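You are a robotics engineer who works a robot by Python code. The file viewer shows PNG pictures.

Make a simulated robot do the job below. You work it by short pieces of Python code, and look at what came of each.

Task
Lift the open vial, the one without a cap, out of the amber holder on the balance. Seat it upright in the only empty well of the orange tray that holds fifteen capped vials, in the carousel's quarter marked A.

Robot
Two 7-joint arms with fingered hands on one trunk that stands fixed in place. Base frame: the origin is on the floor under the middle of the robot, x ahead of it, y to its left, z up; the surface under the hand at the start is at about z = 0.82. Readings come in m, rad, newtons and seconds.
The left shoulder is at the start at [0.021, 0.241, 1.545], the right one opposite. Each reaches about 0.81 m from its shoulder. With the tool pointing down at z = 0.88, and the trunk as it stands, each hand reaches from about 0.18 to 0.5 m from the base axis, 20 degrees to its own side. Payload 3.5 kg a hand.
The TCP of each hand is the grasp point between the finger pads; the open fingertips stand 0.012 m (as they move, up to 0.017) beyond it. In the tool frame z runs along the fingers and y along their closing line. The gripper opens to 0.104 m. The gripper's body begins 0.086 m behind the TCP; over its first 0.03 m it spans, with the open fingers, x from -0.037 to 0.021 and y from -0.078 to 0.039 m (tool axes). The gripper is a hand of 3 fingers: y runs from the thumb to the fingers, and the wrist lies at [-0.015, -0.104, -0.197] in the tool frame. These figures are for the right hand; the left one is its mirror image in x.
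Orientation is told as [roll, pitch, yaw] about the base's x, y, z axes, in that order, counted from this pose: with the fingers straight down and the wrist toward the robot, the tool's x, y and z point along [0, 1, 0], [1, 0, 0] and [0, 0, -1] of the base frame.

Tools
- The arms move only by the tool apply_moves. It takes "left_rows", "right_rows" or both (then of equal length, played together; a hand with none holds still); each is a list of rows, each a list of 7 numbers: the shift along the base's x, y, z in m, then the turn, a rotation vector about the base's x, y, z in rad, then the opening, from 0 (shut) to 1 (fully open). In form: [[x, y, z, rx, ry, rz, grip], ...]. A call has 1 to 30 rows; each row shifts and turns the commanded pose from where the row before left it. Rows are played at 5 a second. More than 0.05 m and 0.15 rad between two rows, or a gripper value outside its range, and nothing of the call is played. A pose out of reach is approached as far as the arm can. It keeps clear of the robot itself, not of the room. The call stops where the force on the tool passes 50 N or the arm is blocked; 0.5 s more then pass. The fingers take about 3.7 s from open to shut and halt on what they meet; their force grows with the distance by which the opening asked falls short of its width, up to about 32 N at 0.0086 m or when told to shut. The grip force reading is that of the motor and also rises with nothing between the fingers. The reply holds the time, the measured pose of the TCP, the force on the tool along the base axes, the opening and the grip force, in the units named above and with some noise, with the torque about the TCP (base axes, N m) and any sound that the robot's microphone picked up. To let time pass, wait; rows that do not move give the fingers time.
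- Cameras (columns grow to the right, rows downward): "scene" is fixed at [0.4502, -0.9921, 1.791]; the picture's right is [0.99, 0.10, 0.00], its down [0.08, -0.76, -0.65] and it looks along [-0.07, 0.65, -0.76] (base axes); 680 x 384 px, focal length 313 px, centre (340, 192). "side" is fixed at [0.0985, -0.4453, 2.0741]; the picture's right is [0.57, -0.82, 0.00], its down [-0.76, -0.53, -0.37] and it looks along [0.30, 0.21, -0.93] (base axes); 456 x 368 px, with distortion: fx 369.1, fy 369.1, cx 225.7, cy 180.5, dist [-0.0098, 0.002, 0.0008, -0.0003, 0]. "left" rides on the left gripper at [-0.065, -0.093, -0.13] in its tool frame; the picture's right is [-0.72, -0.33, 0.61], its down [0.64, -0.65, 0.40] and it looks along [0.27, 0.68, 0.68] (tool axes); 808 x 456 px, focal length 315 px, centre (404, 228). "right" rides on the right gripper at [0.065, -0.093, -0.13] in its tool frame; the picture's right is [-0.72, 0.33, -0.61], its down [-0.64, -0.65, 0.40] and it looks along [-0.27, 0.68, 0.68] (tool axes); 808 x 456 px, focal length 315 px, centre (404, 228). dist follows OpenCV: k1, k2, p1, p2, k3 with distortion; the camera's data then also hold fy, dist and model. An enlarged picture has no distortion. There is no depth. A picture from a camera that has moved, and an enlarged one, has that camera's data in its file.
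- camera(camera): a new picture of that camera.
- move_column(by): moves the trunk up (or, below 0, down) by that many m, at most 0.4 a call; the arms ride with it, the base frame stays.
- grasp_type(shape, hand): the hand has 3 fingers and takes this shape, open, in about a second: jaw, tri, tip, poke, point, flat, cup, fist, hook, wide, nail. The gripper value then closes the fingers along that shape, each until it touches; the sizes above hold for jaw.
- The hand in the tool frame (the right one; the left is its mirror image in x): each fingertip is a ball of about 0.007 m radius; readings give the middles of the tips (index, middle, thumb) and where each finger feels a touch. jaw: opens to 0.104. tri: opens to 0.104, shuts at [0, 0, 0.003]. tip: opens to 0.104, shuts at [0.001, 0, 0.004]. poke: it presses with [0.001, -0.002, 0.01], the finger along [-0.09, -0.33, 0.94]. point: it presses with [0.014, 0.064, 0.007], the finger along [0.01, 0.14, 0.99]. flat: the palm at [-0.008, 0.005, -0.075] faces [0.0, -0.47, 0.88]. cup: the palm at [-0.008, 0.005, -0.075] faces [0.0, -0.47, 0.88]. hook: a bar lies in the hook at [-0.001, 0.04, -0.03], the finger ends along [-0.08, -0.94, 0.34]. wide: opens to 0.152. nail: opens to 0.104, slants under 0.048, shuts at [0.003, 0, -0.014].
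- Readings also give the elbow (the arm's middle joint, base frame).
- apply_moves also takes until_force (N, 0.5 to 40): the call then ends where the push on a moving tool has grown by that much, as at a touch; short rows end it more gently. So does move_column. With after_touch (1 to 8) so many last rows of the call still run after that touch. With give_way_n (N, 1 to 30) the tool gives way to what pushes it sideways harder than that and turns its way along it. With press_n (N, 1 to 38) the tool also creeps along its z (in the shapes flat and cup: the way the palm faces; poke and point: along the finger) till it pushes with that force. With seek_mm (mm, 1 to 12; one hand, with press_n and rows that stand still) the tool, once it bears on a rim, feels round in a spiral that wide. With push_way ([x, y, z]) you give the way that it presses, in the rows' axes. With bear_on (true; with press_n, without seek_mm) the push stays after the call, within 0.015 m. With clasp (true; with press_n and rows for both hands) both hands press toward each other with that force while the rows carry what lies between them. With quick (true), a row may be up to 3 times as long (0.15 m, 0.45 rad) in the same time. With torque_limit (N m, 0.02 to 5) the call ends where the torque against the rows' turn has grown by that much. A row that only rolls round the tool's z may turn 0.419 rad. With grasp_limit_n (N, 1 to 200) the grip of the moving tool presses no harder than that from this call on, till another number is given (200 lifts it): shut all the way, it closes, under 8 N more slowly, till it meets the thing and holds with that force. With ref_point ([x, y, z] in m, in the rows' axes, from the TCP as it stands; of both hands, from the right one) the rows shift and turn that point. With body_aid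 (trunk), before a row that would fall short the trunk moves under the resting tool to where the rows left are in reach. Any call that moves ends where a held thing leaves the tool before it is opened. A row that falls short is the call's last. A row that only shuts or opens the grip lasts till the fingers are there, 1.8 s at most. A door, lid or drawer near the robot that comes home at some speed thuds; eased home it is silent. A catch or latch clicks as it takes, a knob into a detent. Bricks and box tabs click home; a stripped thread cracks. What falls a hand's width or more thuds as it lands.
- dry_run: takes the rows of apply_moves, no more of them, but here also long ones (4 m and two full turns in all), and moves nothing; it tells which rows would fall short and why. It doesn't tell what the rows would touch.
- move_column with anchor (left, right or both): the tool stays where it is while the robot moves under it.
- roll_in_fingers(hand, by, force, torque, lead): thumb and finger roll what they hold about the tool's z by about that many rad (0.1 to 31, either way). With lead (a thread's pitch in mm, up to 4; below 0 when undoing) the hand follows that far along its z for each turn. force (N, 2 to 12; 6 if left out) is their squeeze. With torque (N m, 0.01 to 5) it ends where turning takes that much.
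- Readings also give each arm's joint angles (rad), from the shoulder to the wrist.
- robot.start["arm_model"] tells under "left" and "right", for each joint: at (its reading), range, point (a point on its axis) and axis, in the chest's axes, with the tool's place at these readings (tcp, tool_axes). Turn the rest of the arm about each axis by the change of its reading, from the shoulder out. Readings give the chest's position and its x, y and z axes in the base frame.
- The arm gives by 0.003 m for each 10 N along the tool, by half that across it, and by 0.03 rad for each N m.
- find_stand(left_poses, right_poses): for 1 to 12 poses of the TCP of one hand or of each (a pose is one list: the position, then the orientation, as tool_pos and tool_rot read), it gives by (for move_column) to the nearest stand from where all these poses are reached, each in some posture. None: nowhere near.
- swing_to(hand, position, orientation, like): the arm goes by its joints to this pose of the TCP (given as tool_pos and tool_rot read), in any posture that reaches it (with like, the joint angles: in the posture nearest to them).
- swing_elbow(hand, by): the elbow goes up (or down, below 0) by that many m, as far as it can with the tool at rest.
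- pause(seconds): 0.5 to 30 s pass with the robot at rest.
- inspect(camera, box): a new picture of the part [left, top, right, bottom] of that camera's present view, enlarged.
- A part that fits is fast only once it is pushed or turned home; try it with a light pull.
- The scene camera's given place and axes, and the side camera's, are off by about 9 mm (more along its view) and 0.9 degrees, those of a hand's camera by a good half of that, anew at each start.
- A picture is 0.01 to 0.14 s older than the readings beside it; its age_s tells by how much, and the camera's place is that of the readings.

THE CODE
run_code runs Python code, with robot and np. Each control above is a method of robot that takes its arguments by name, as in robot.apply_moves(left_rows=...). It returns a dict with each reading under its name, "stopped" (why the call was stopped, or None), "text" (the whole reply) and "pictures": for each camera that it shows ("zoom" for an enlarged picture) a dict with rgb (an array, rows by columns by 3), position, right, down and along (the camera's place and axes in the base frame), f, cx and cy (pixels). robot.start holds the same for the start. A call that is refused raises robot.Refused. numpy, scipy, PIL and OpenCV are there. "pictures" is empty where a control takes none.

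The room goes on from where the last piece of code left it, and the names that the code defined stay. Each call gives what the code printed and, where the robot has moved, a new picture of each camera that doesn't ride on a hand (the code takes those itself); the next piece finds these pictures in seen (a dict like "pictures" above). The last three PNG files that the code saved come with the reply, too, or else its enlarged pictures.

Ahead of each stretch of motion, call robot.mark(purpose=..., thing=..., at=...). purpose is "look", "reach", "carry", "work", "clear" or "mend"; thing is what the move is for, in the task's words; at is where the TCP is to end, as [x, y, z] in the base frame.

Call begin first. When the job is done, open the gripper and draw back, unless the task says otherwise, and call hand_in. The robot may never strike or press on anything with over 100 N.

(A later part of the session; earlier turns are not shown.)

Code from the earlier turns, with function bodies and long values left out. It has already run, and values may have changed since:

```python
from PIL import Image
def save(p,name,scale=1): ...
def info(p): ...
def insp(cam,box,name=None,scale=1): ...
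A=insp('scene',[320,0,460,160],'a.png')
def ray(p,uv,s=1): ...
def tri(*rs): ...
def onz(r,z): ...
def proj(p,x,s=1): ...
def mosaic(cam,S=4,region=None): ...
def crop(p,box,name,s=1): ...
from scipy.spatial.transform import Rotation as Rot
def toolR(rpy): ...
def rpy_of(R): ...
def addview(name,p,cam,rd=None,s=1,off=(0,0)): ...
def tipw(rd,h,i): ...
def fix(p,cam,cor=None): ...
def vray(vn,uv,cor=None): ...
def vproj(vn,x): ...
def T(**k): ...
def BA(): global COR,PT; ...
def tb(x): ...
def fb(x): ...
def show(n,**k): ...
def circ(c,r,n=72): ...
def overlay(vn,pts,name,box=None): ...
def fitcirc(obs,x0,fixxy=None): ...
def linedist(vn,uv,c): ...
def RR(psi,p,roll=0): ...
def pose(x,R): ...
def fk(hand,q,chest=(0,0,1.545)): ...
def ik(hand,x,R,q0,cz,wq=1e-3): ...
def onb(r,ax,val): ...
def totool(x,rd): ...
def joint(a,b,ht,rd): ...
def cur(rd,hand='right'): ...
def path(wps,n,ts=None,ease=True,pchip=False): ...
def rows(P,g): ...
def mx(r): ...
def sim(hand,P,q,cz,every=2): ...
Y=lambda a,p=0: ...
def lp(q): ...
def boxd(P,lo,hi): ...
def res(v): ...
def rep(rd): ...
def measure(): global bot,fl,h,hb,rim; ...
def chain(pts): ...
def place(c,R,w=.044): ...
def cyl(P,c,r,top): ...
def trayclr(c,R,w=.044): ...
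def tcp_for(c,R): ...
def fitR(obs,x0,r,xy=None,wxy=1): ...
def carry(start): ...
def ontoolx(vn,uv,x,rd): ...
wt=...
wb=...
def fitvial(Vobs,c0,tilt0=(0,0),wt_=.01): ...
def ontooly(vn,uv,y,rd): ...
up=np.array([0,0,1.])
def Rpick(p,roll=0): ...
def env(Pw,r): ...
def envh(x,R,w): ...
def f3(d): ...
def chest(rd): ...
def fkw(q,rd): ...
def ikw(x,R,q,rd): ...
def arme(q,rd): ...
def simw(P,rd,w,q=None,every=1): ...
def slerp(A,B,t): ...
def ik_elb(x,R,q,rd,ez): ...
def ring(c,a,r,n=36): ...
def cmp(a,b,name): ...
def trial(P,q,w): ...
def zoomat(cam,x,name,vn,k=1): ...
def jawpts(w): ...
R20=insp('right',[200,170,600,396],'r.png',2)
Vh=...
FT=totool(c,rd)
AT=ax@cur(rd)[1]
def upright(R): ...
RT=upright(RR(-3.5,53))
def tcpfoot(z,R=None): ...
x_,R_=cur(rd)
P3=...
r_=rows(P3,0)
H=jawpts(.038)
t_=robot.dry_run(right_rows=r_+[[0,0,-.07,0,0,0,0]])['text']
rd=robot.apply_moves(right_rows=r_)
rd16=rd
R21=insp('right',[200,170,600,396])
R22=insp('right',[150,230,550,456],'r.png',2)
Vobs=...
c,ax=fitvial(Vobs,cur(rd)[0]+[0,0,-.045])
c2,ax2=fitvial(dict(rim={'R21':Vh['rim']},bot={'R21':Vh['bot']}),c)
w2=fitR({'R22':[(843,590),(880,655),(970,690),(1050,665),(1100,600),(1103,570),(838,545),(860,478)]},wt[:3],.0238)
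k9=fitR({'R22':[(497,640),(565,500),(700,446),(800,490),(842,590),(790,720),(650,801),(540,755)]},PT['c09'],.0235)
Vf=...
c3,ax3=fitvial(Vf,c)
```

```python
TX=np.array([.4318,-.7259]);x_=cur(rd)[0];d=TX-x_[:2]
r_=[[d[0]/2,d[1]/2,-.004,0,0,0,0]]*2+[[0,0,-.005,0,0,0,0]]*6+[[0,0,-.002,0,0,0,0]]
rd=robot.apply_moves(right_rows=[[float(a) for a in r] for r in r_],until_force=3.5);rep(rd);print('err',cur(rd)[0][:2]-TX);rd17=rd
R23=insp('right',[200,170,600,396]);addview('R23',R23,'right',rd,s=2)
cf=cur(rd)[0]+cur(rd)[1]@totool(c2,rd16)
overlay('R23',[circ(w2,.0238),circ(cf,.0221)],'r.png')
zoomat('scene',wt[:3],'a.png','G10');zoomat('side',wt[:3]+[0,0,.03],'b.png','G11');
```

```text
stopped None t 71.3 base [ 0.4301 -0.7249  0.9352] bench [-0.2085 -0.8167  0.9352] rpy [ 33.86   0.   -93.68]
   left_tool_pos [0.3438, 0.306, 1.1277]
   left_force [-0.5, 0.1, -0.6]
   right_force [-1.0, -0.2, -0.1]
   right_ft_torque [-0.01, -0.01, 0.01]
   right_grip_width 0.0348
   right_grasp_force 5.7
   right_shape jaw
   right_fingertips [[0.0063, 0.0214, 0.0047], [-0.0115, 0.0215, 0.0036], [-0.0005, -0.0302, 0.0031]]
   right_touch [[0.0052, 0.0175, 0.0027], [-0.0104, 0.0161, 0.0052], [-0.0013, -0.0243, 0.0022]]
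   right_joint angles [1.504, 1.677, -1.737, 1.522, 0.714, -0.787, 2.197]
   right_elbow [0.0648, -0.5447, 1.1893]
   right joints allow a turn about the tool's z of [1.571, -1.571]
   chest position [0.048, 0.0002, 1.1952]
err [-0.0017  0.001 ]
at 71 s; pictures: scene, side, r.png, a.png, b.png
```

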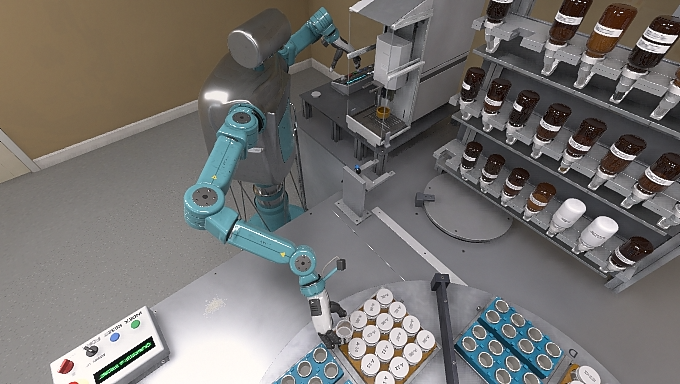

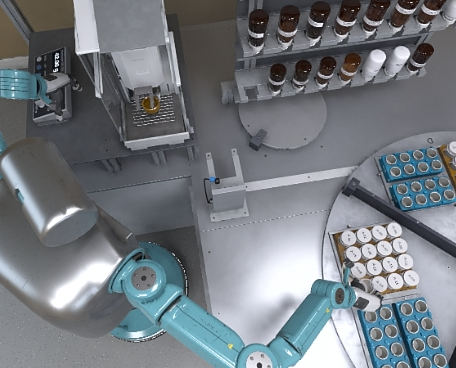

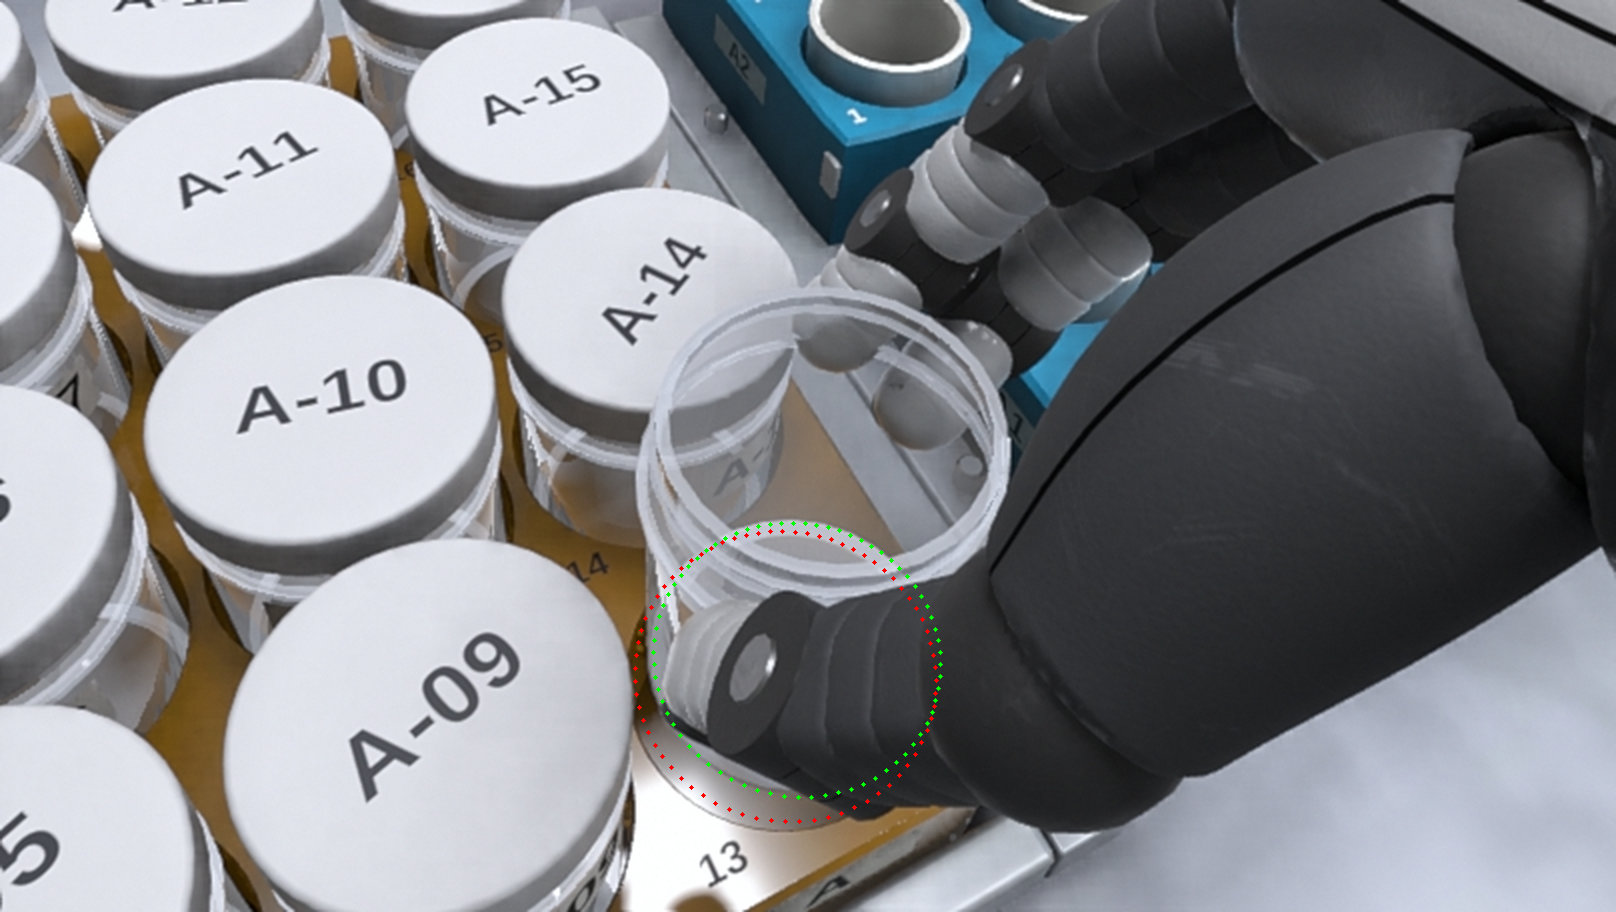

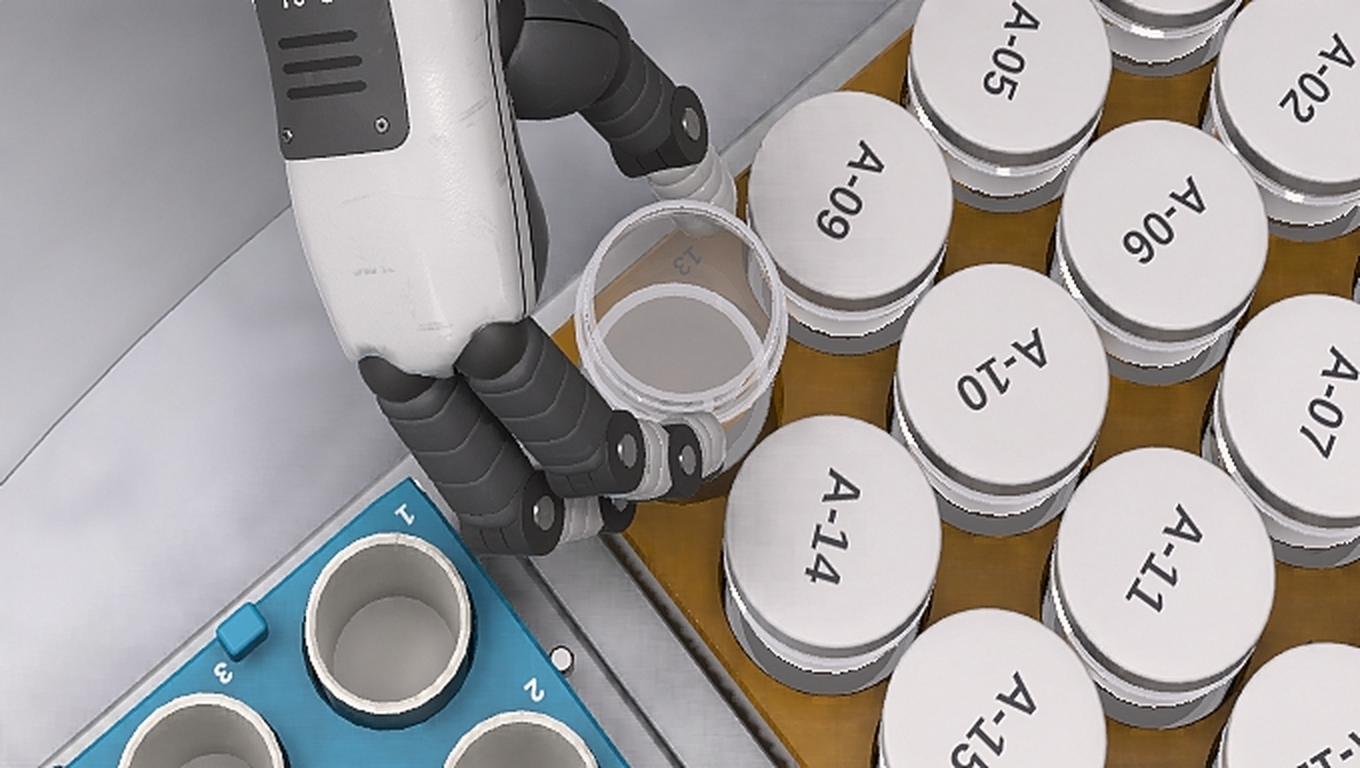

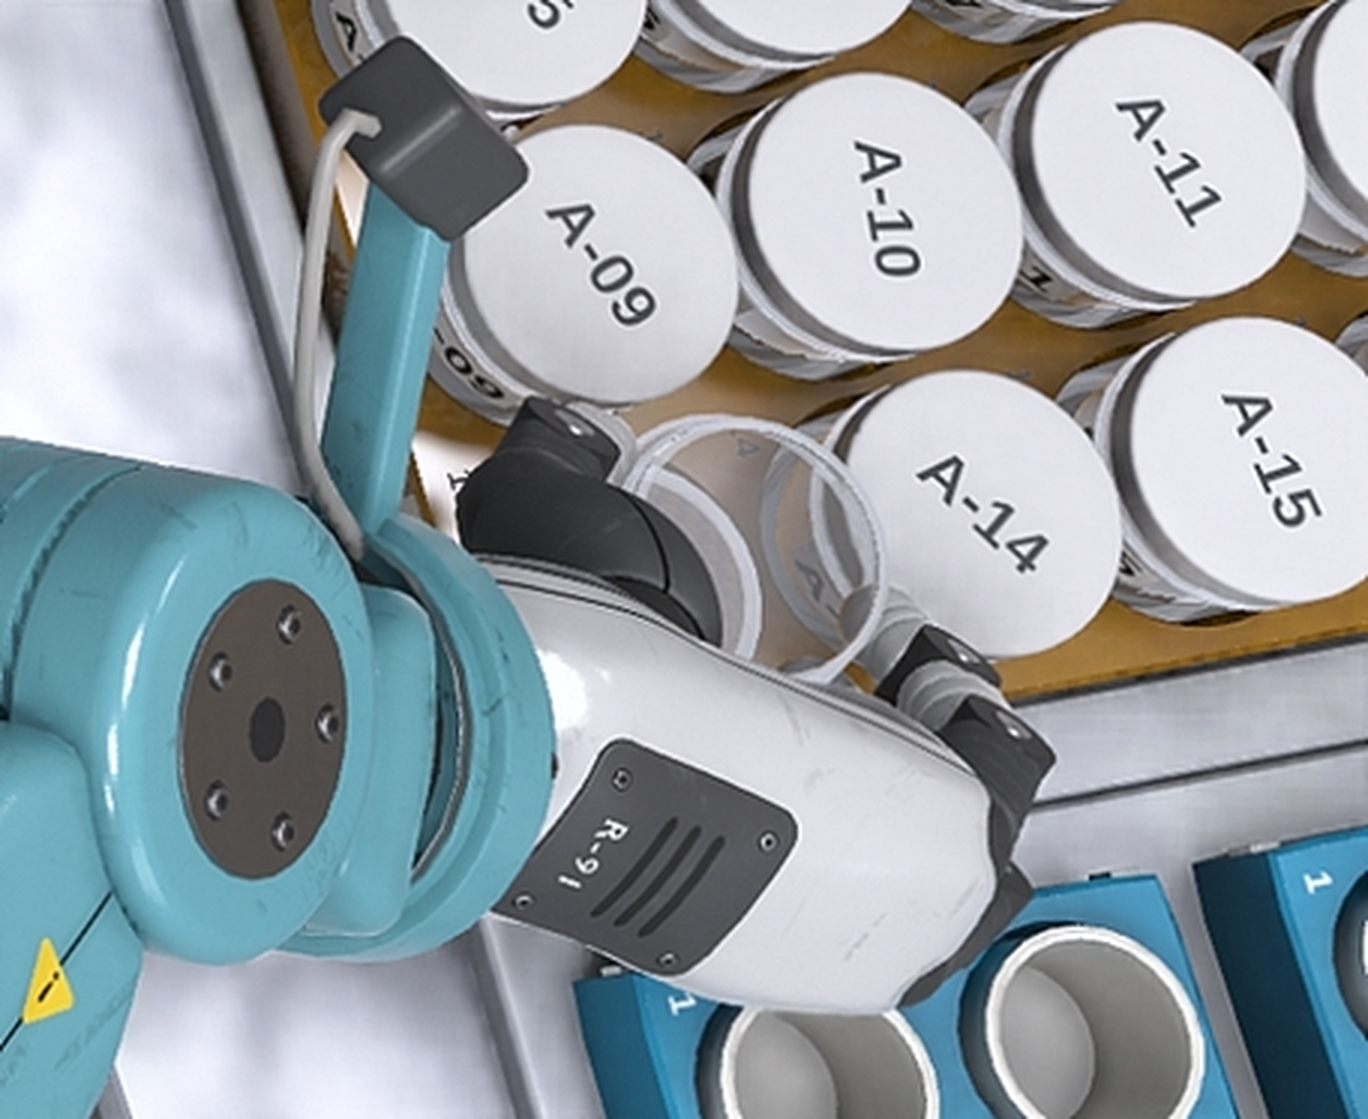

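```python
Vf=dict(rim={'G10':[(582,297),(610,228),(682,199),(752,230),(781,300),(750,372),(682,401),(610,368)],'G11':[(632,470),(670,428),(735,414),(820,445),(878,520),(880,610),(845,668)]},bot={'G10':[(600,325),(630,295),(675,282),(735,303),(772,385),(752,450)],'G11':[(660,462),(730,520),(762,605),(755,655)]})
c4,ax4=fitvial(Vf,cf);print('corr',wt[:2]-c4[:2])
w3=fitR({'R23':[(630,650),(633,725),(670,785),(720,820),(780,831),(830,822)]},wt[:3],.0238)
c5,_=fitvial(dict(rim={'R23':[(u,v+2) for u,v in Vh['rim']]},bot={'R23':[(u+2,v+2) for u,v in Vh['bot']]}),cf);print(w3-c5)
```

```text
foot [ 0.4321 -0.7226  0.8915] [-0.2054 -0.8165  0.8915] axis [0.006  0.0038 1.    ] 0.0015
corr [0.0007 0.0002]
[-0.2051 -0.8173  0.8803] 0.0001
foot [ 0.4322 -0.7236  0.8895] [-0.2061 -0.8172  0.8895] axis [-0.0024  0.0012  1.    ] 0.0002
[ 0.0007  0.0006 -0.0092]
at 71 s; pictures: none, as the robot has not moved
```

```python
r_=[[.0006,.0003,-.002,0,0,0,0]]+[[0,0,-.003,0,0,0,0]]*8+[[0,0,-.002,0,0,0,0]]+[[0,0,-.001,0,0,0,0]]*6
rd=robot.apply_moves(right_rows=r_,until_force=3);rep(rd);print(cur(rd)[0]-cur(rd17)[0]);rd18=rd
R24=insp('right',[200,170,600,396],'r.png',2);addview('R24',R24,'right',rd,s=2)
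zoomat('scene',wt[:3],'a.png','G12');
```

```text
stopped None t 74.8 base [ 0.4327 -0.7242  0.904 ] bench [-0.2061 -0.8181  0.904 ] rpy [ 33.86   0.   -93.68]
   left_tool_pos [0.3436, 0.3062, 1.1278]
   left_force [-0.9, -0.1, -1.2]
   right_force [-0.9, 0.4, 2.0]
   right_ft_torque [-0.03, -0.01, -0.02]
   right_grip_width 0.035
   right_grasp_force 5.2
   right_shape jaw
   right_fingertips [[0.0063, 0.0214, 0.0047], [-0.0115, 0.0215, 0.0036], [-0.0005, -0.0302, 0.0031]]
   right_touch [[0.0053, 0.017, 0.0032], [-0.0099, 0.0149, 0.0061], [-0.0003, -0.0245, 0.0025]]
   right_joint angles [1.449, 1.628, -1.792, 1.482, 0.637, -0.721, 2.33]
   right_elbow [0.0742, -0.5431, 1.1844]
   right joints allow a turn about the tool's z of [1.396, -0.698]
   chest position [0.0478, 0.0005, 1.1953]
[ 0.0026  0.0007 -0.0312]
at 75 s; pictures: scene, side, r.png, a.png
```

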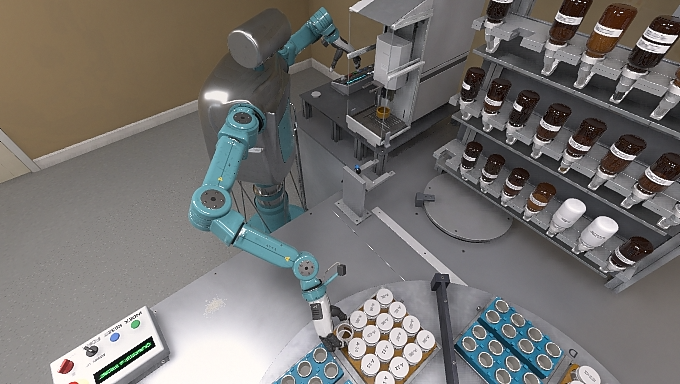

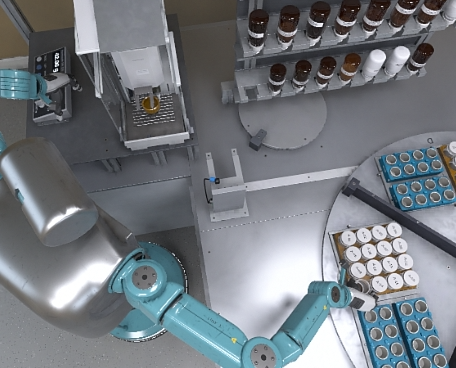

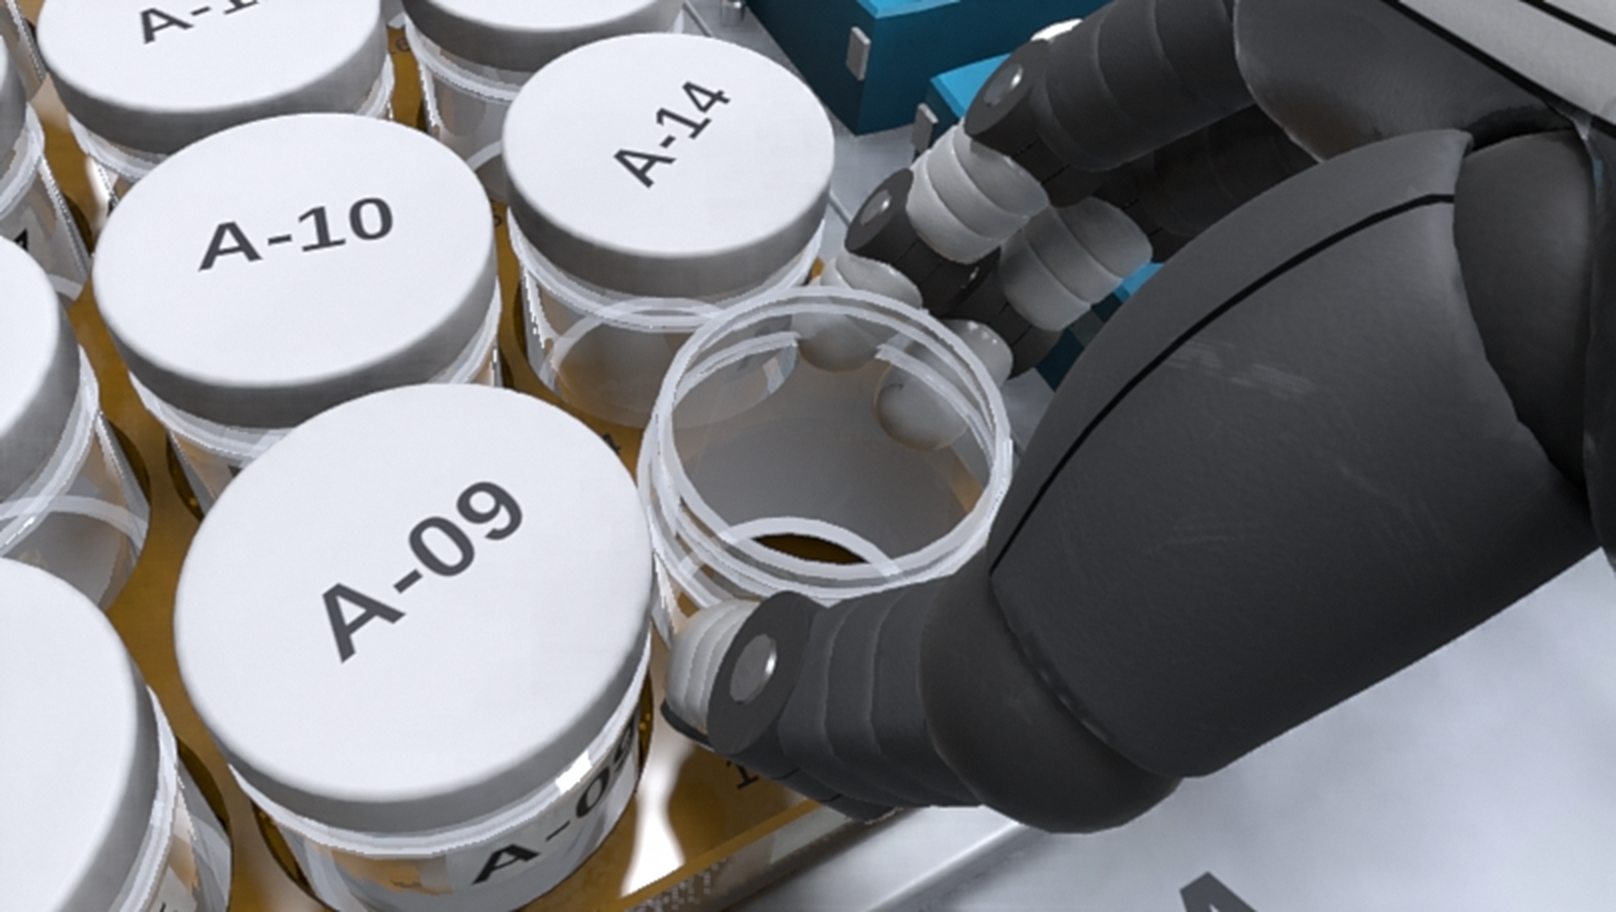

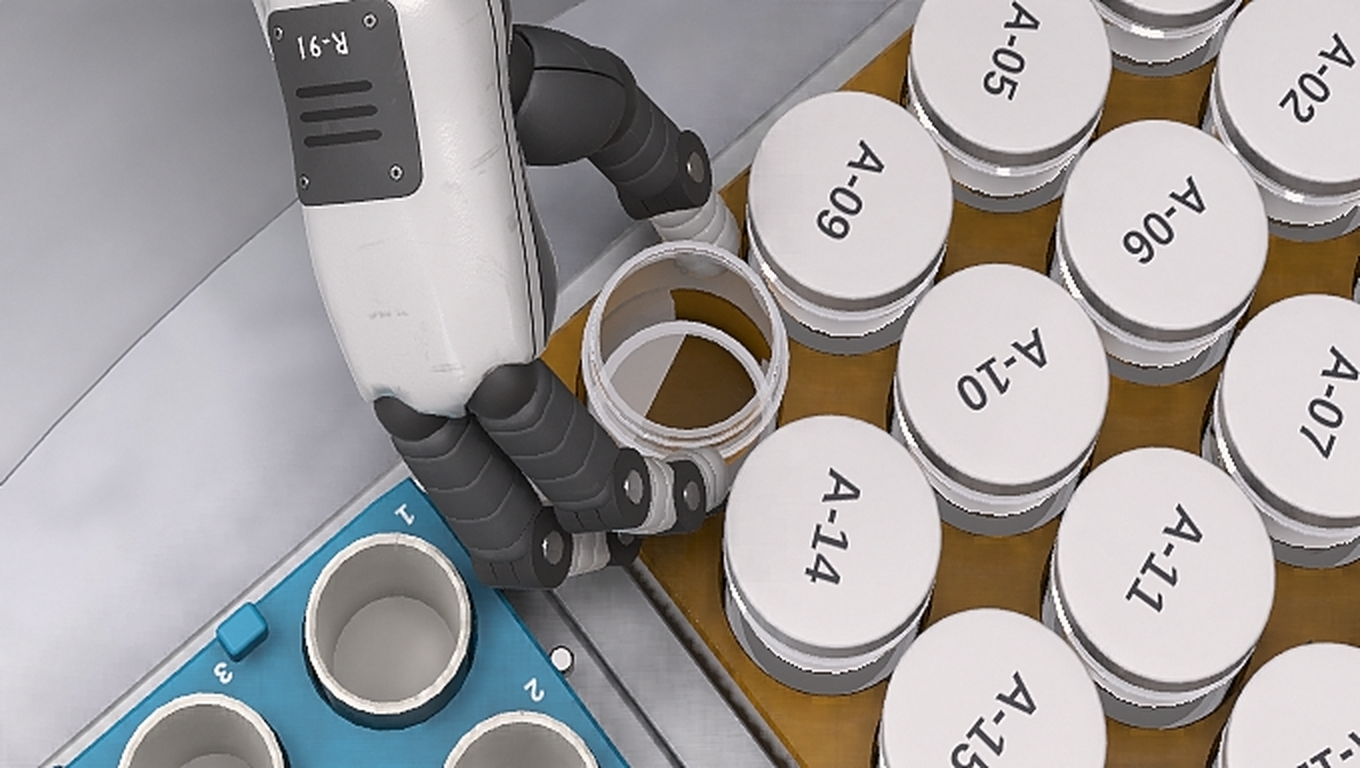

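```python
r_=[[0,0,0,0,0,0,.46],[-.001,0,.0005,0,0,0,.51],[-.001,0,.0005,0,0,0,.56],[-.002,0,.001,0,0,0,.56],[-.004,0,.003,0,0,0,.56],[-.007,0,.007,0,0,0,.56],[-.010,0,.012,0,0,0,.58],[-.012,.002,.018,0,0,0,.62],[-.014,.008,.024,0,0,0,.7],[-.014,.016,.026,0,0,0,.8],[-.012,.024,.024,0,0,0,.9],[-.008,.028,.018,0,0,0,1],[-.004,.026,.01,0,0,0,1],[-.001,.016,.004,0,0,0,1],[0,.006,.001,0,0,0,1]]
t_=robot.dry_run(right_rows=r_)['text'];print(t_);assert t_.startswith('every row')
robot.mark(purpose='clear',thing='open vial',at=[float(a) for a in cur(rd)[0]+np.array(r_)[:,:3].sum(0)])
rd=robot.apply_moves(right_rows=r_);rep(rd);print([l for l in rd['text'].split('\n') if 'heard' in l])
Z1=insp('scene',[310,280,490,384],'a.png',2);addview('Z1',Z1,'scene',s=2)
Z2=insp('side',[320,215,430,305],'b.png',3);addview('Z2',Z2,'side',s=3)
Z3=robot.camera(camera='right')['pictures']['right'];save(Z3,'r.png',2);addview('Z3',Z3,'right',rd,s=2)
```

```text
every row is in reach
right fingertips at the last pose, as now bent (base frame): [[0.349, -0.621, 1.051], [0.335, -0.619, 1.041], [0.346, -0.569, 1.048]]
stopped None t 79.0 base [ 0.3431 -0.5977  1.0514] bench [-0.18   -0.6652  1.0514] rpy [ 33.98   0.06 -93.74]
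   left_tool_pos [0.3437, 0.306, 1.1277]
   left_force [0.4, 1.0, -0.5]
   right_force [0.5, -0.1, 0.3]
   right_ft_torque [-0.01, -0.02, 0.03]
   right_grip_width 0.1005
   right_grasp_force 0.1
   right_shape jaw
   right_fingertips [[0.0059, 0.0565, 0.0034], [-0.0117, 0.0581, 0.0041], [0.0, -0.0597, 0.0005]]
   right_joint angles [1.618, 2.07, -1.464, 2.29, 0.805, -1.307, 2.178]
   right_elbow [-0.0512, -0.5164, 1.2098]
   right joints allow a turn about the tool's z of [1.222, -6.283]
   chest position [0.0483, 0.0, 1.1974]
[]
at 79 s; pictures: scene, side, a.png, b.png, r.png
```

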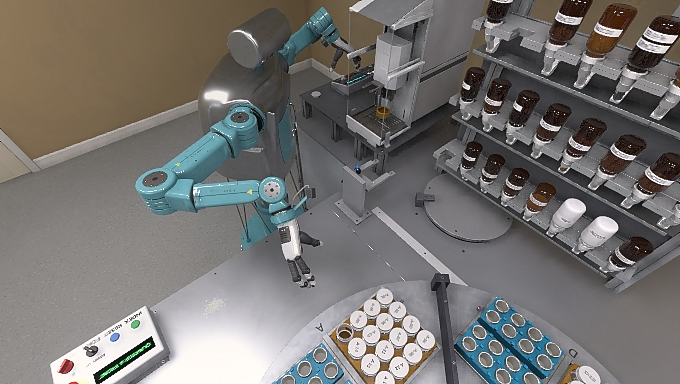

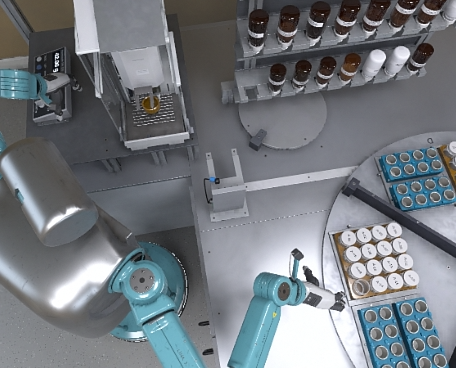

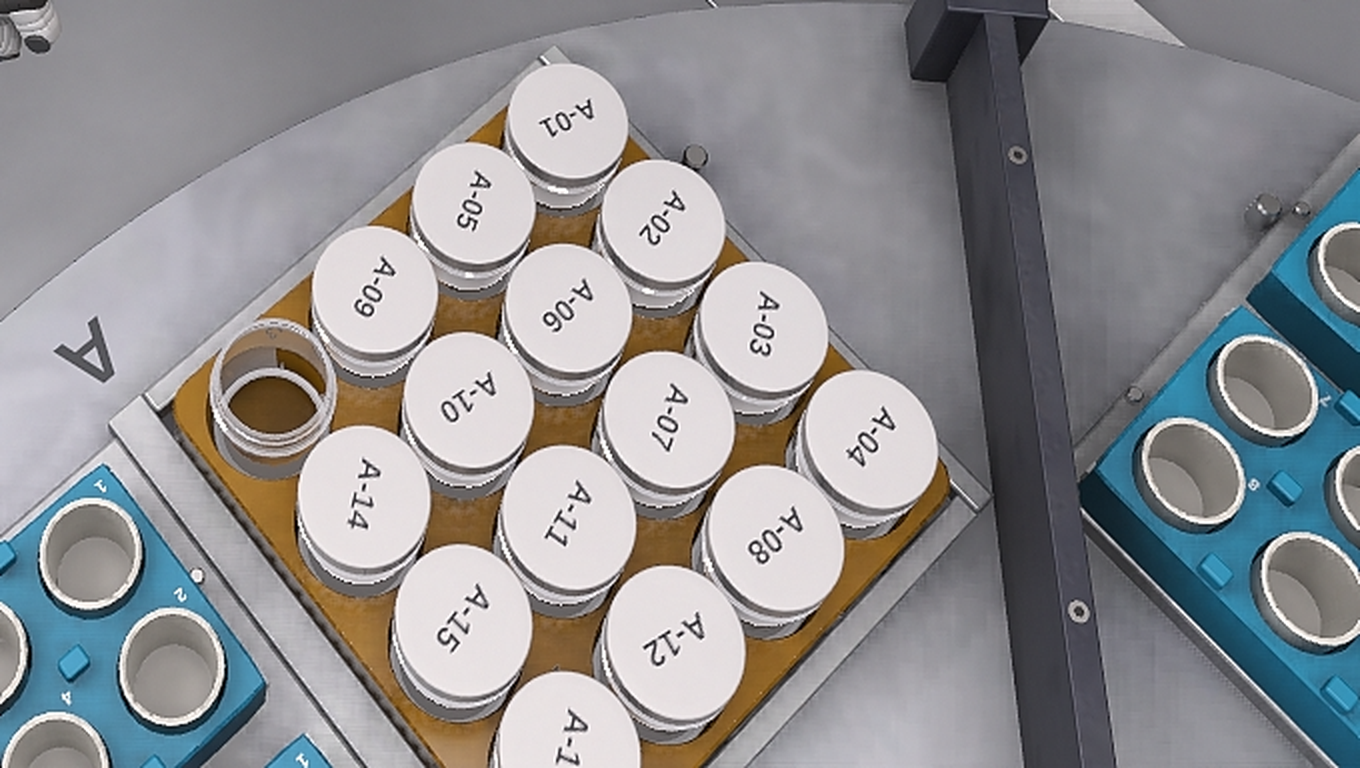

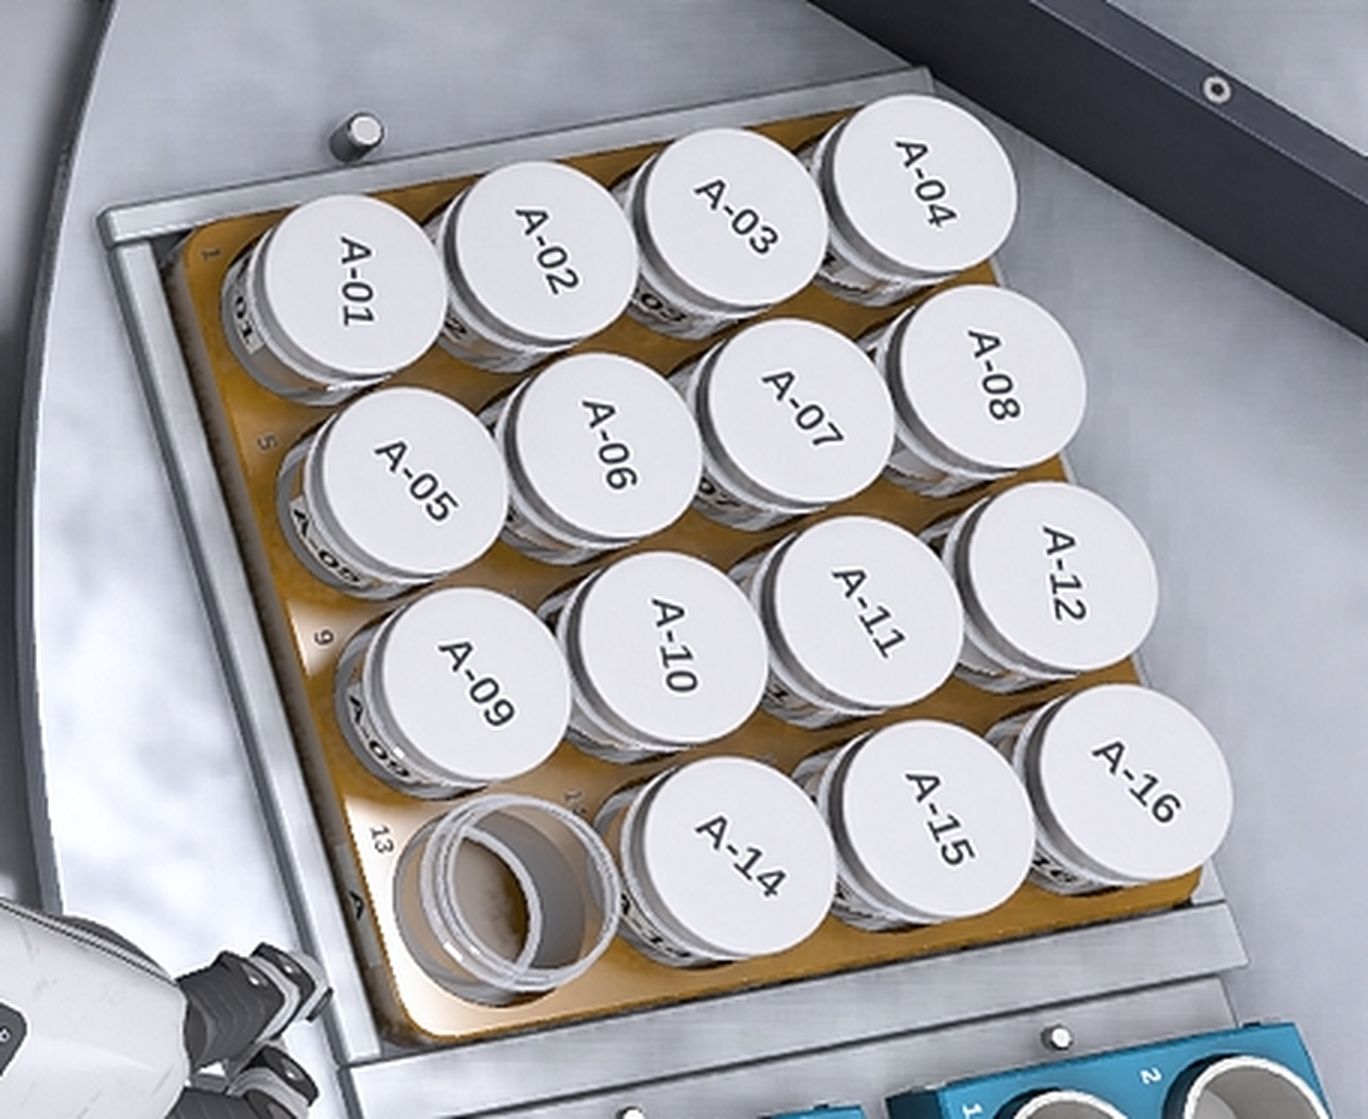

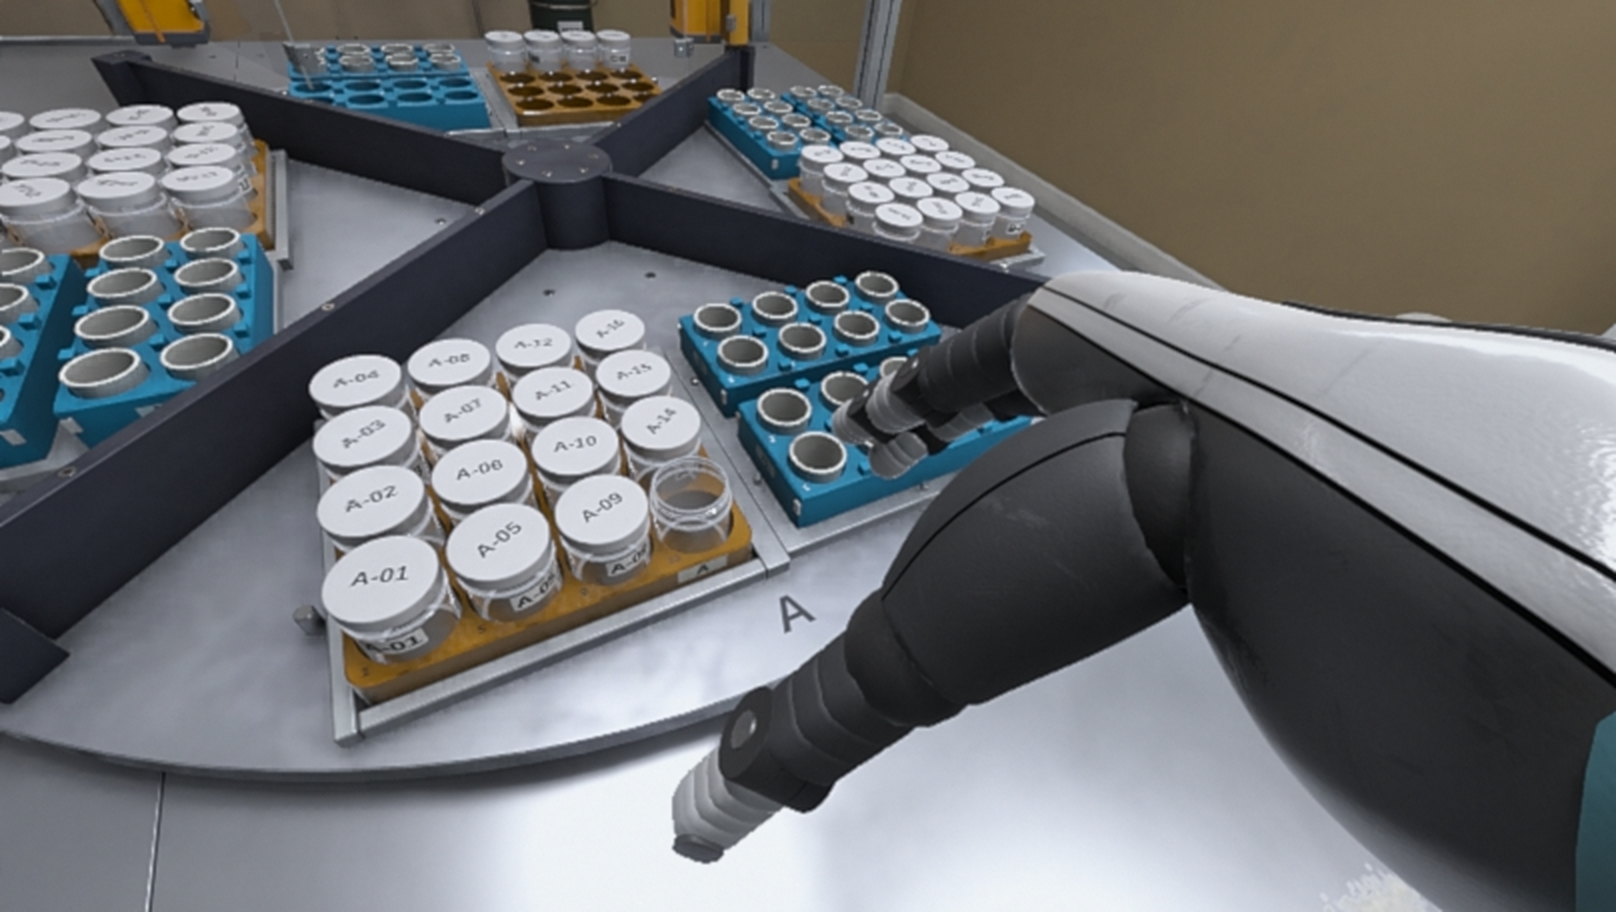

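```python
Vf=dict(rim={'Z1':[(214,375),(232,335),(274,318),(316,337),(333,378),(315,420),(274,437),(231,418)],'Z2':[(443,885),(468,820),(530,795),(595,825),(620,895),(595,955),(533,976),(470,948)]},bot={'Z1':[(228,388),(272,367),(315,390)],'Z2':[(455,826),(515,860),(542,915),(532,965)]})
c,ax=fitvial(Vf,wb[:3]);print('off',c-wb[:3],'tilt',np.degrees(np.arccos(ax[2])))
Z4=insp('right',[300,215,400,285],'r.png',1.5)
Z5=insp('scene',[320,0,460,160]);Image.fromarray(np.vstack([A['rgb'],Z5['rgb']]).astype(np.uint8)).resize((1190,1344),Image.LANCZOS).save('a.png')
Z6=insp('side',[20,40,270,240],'b.png',3)
```

```text
foot [ 0.4332 -0.7214  0.8599] [-0.2038 -0.8164  0.8599] axis [0.0037 0.0124 0.9999] 0.0015
off [ 0.0002  0.001  -0.    ] tilt 0.7407311786521122
at 79 s; pictures: r.png, a.png, b.png
```

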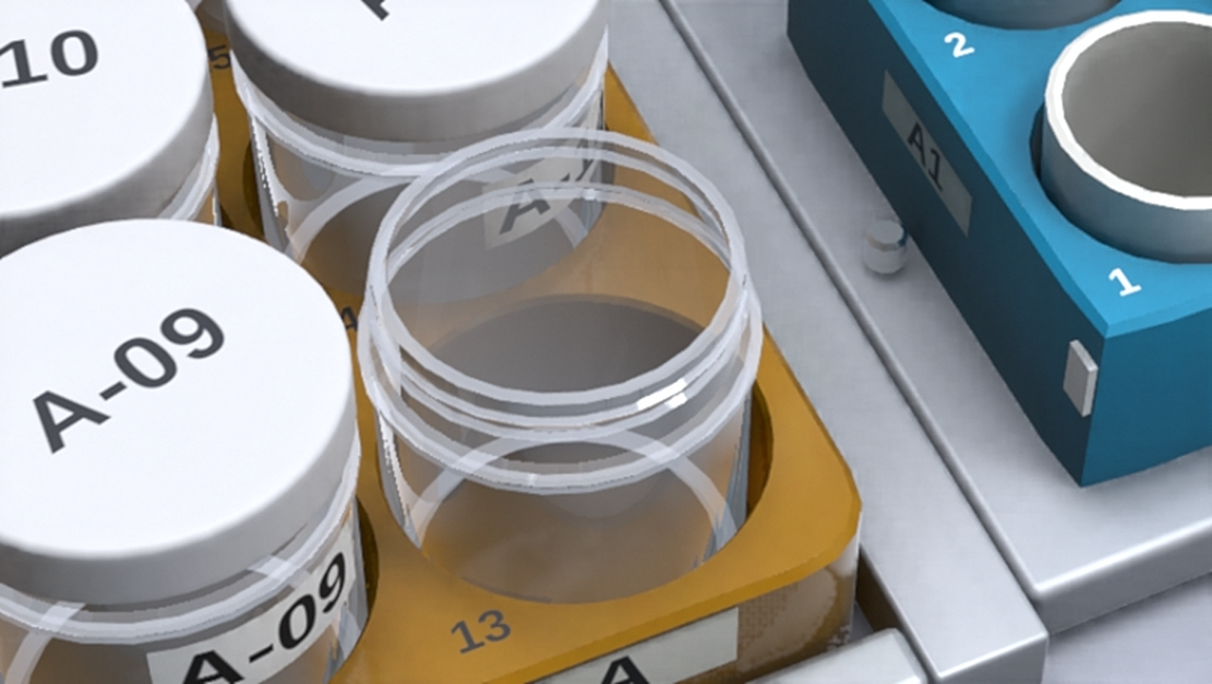

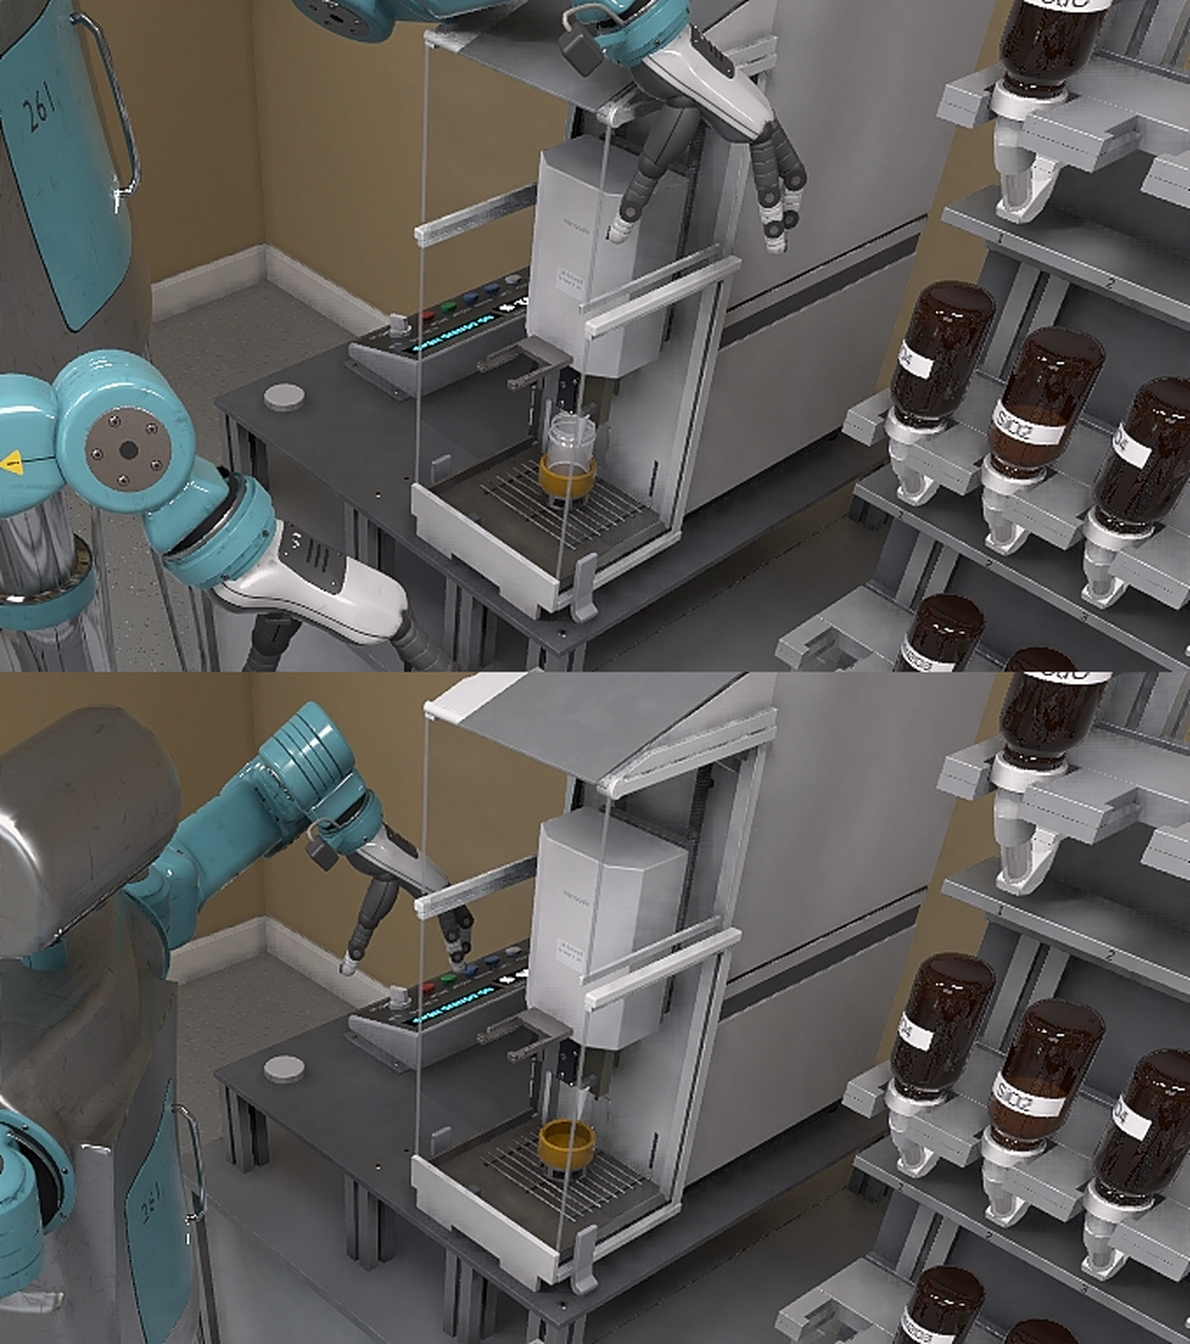

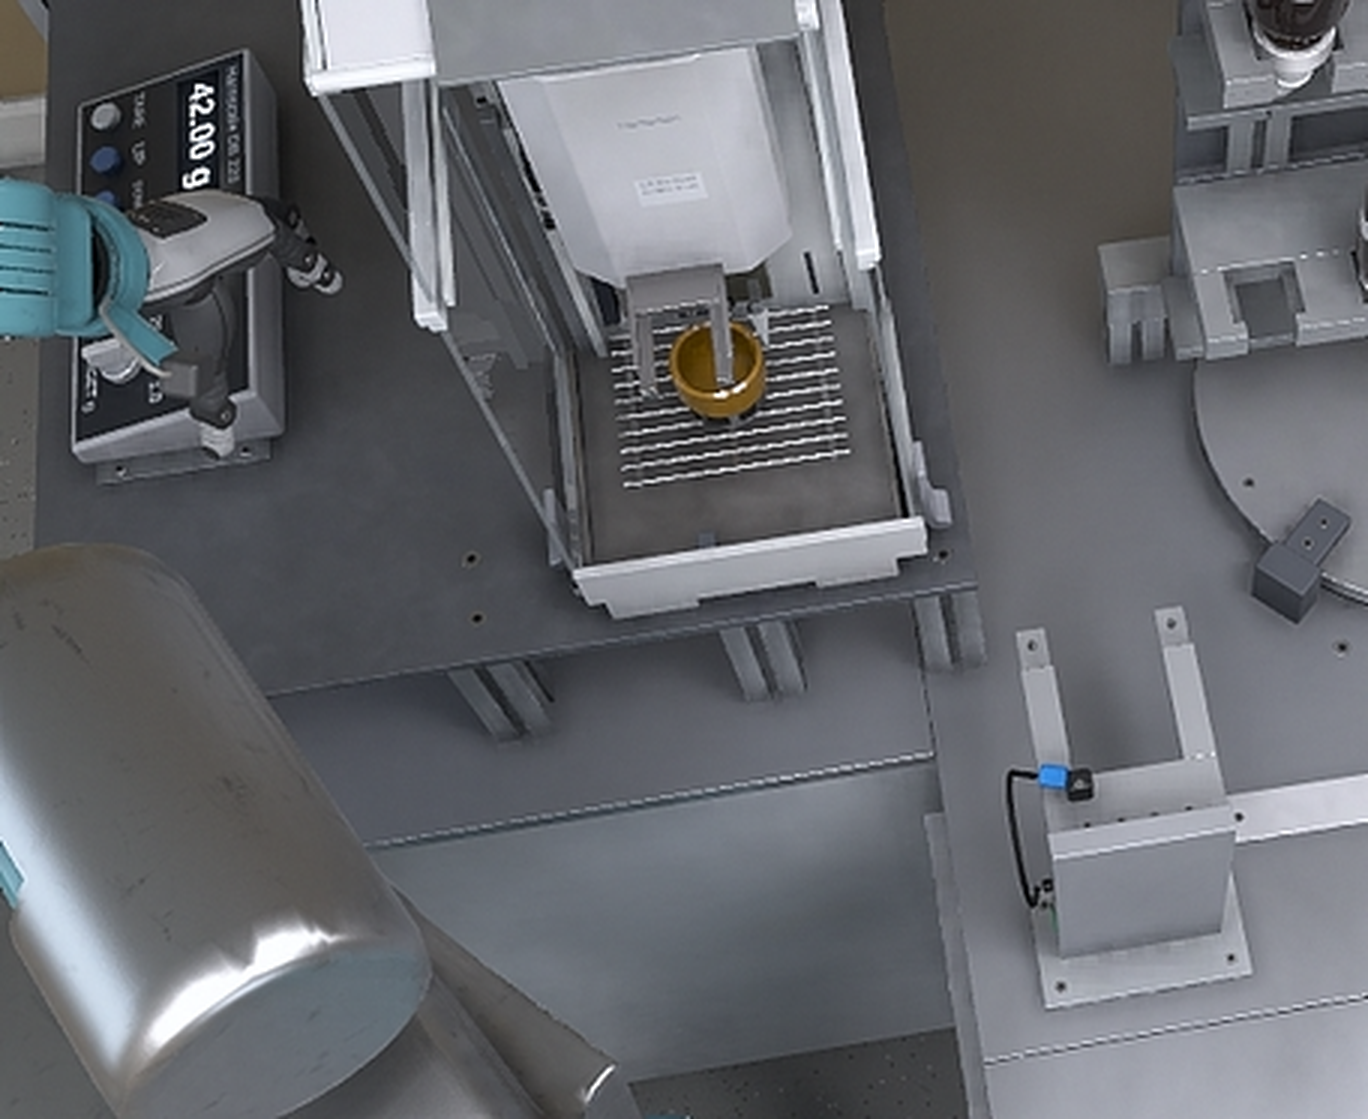

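Request:
hand_in()

```text
Handed in.
```

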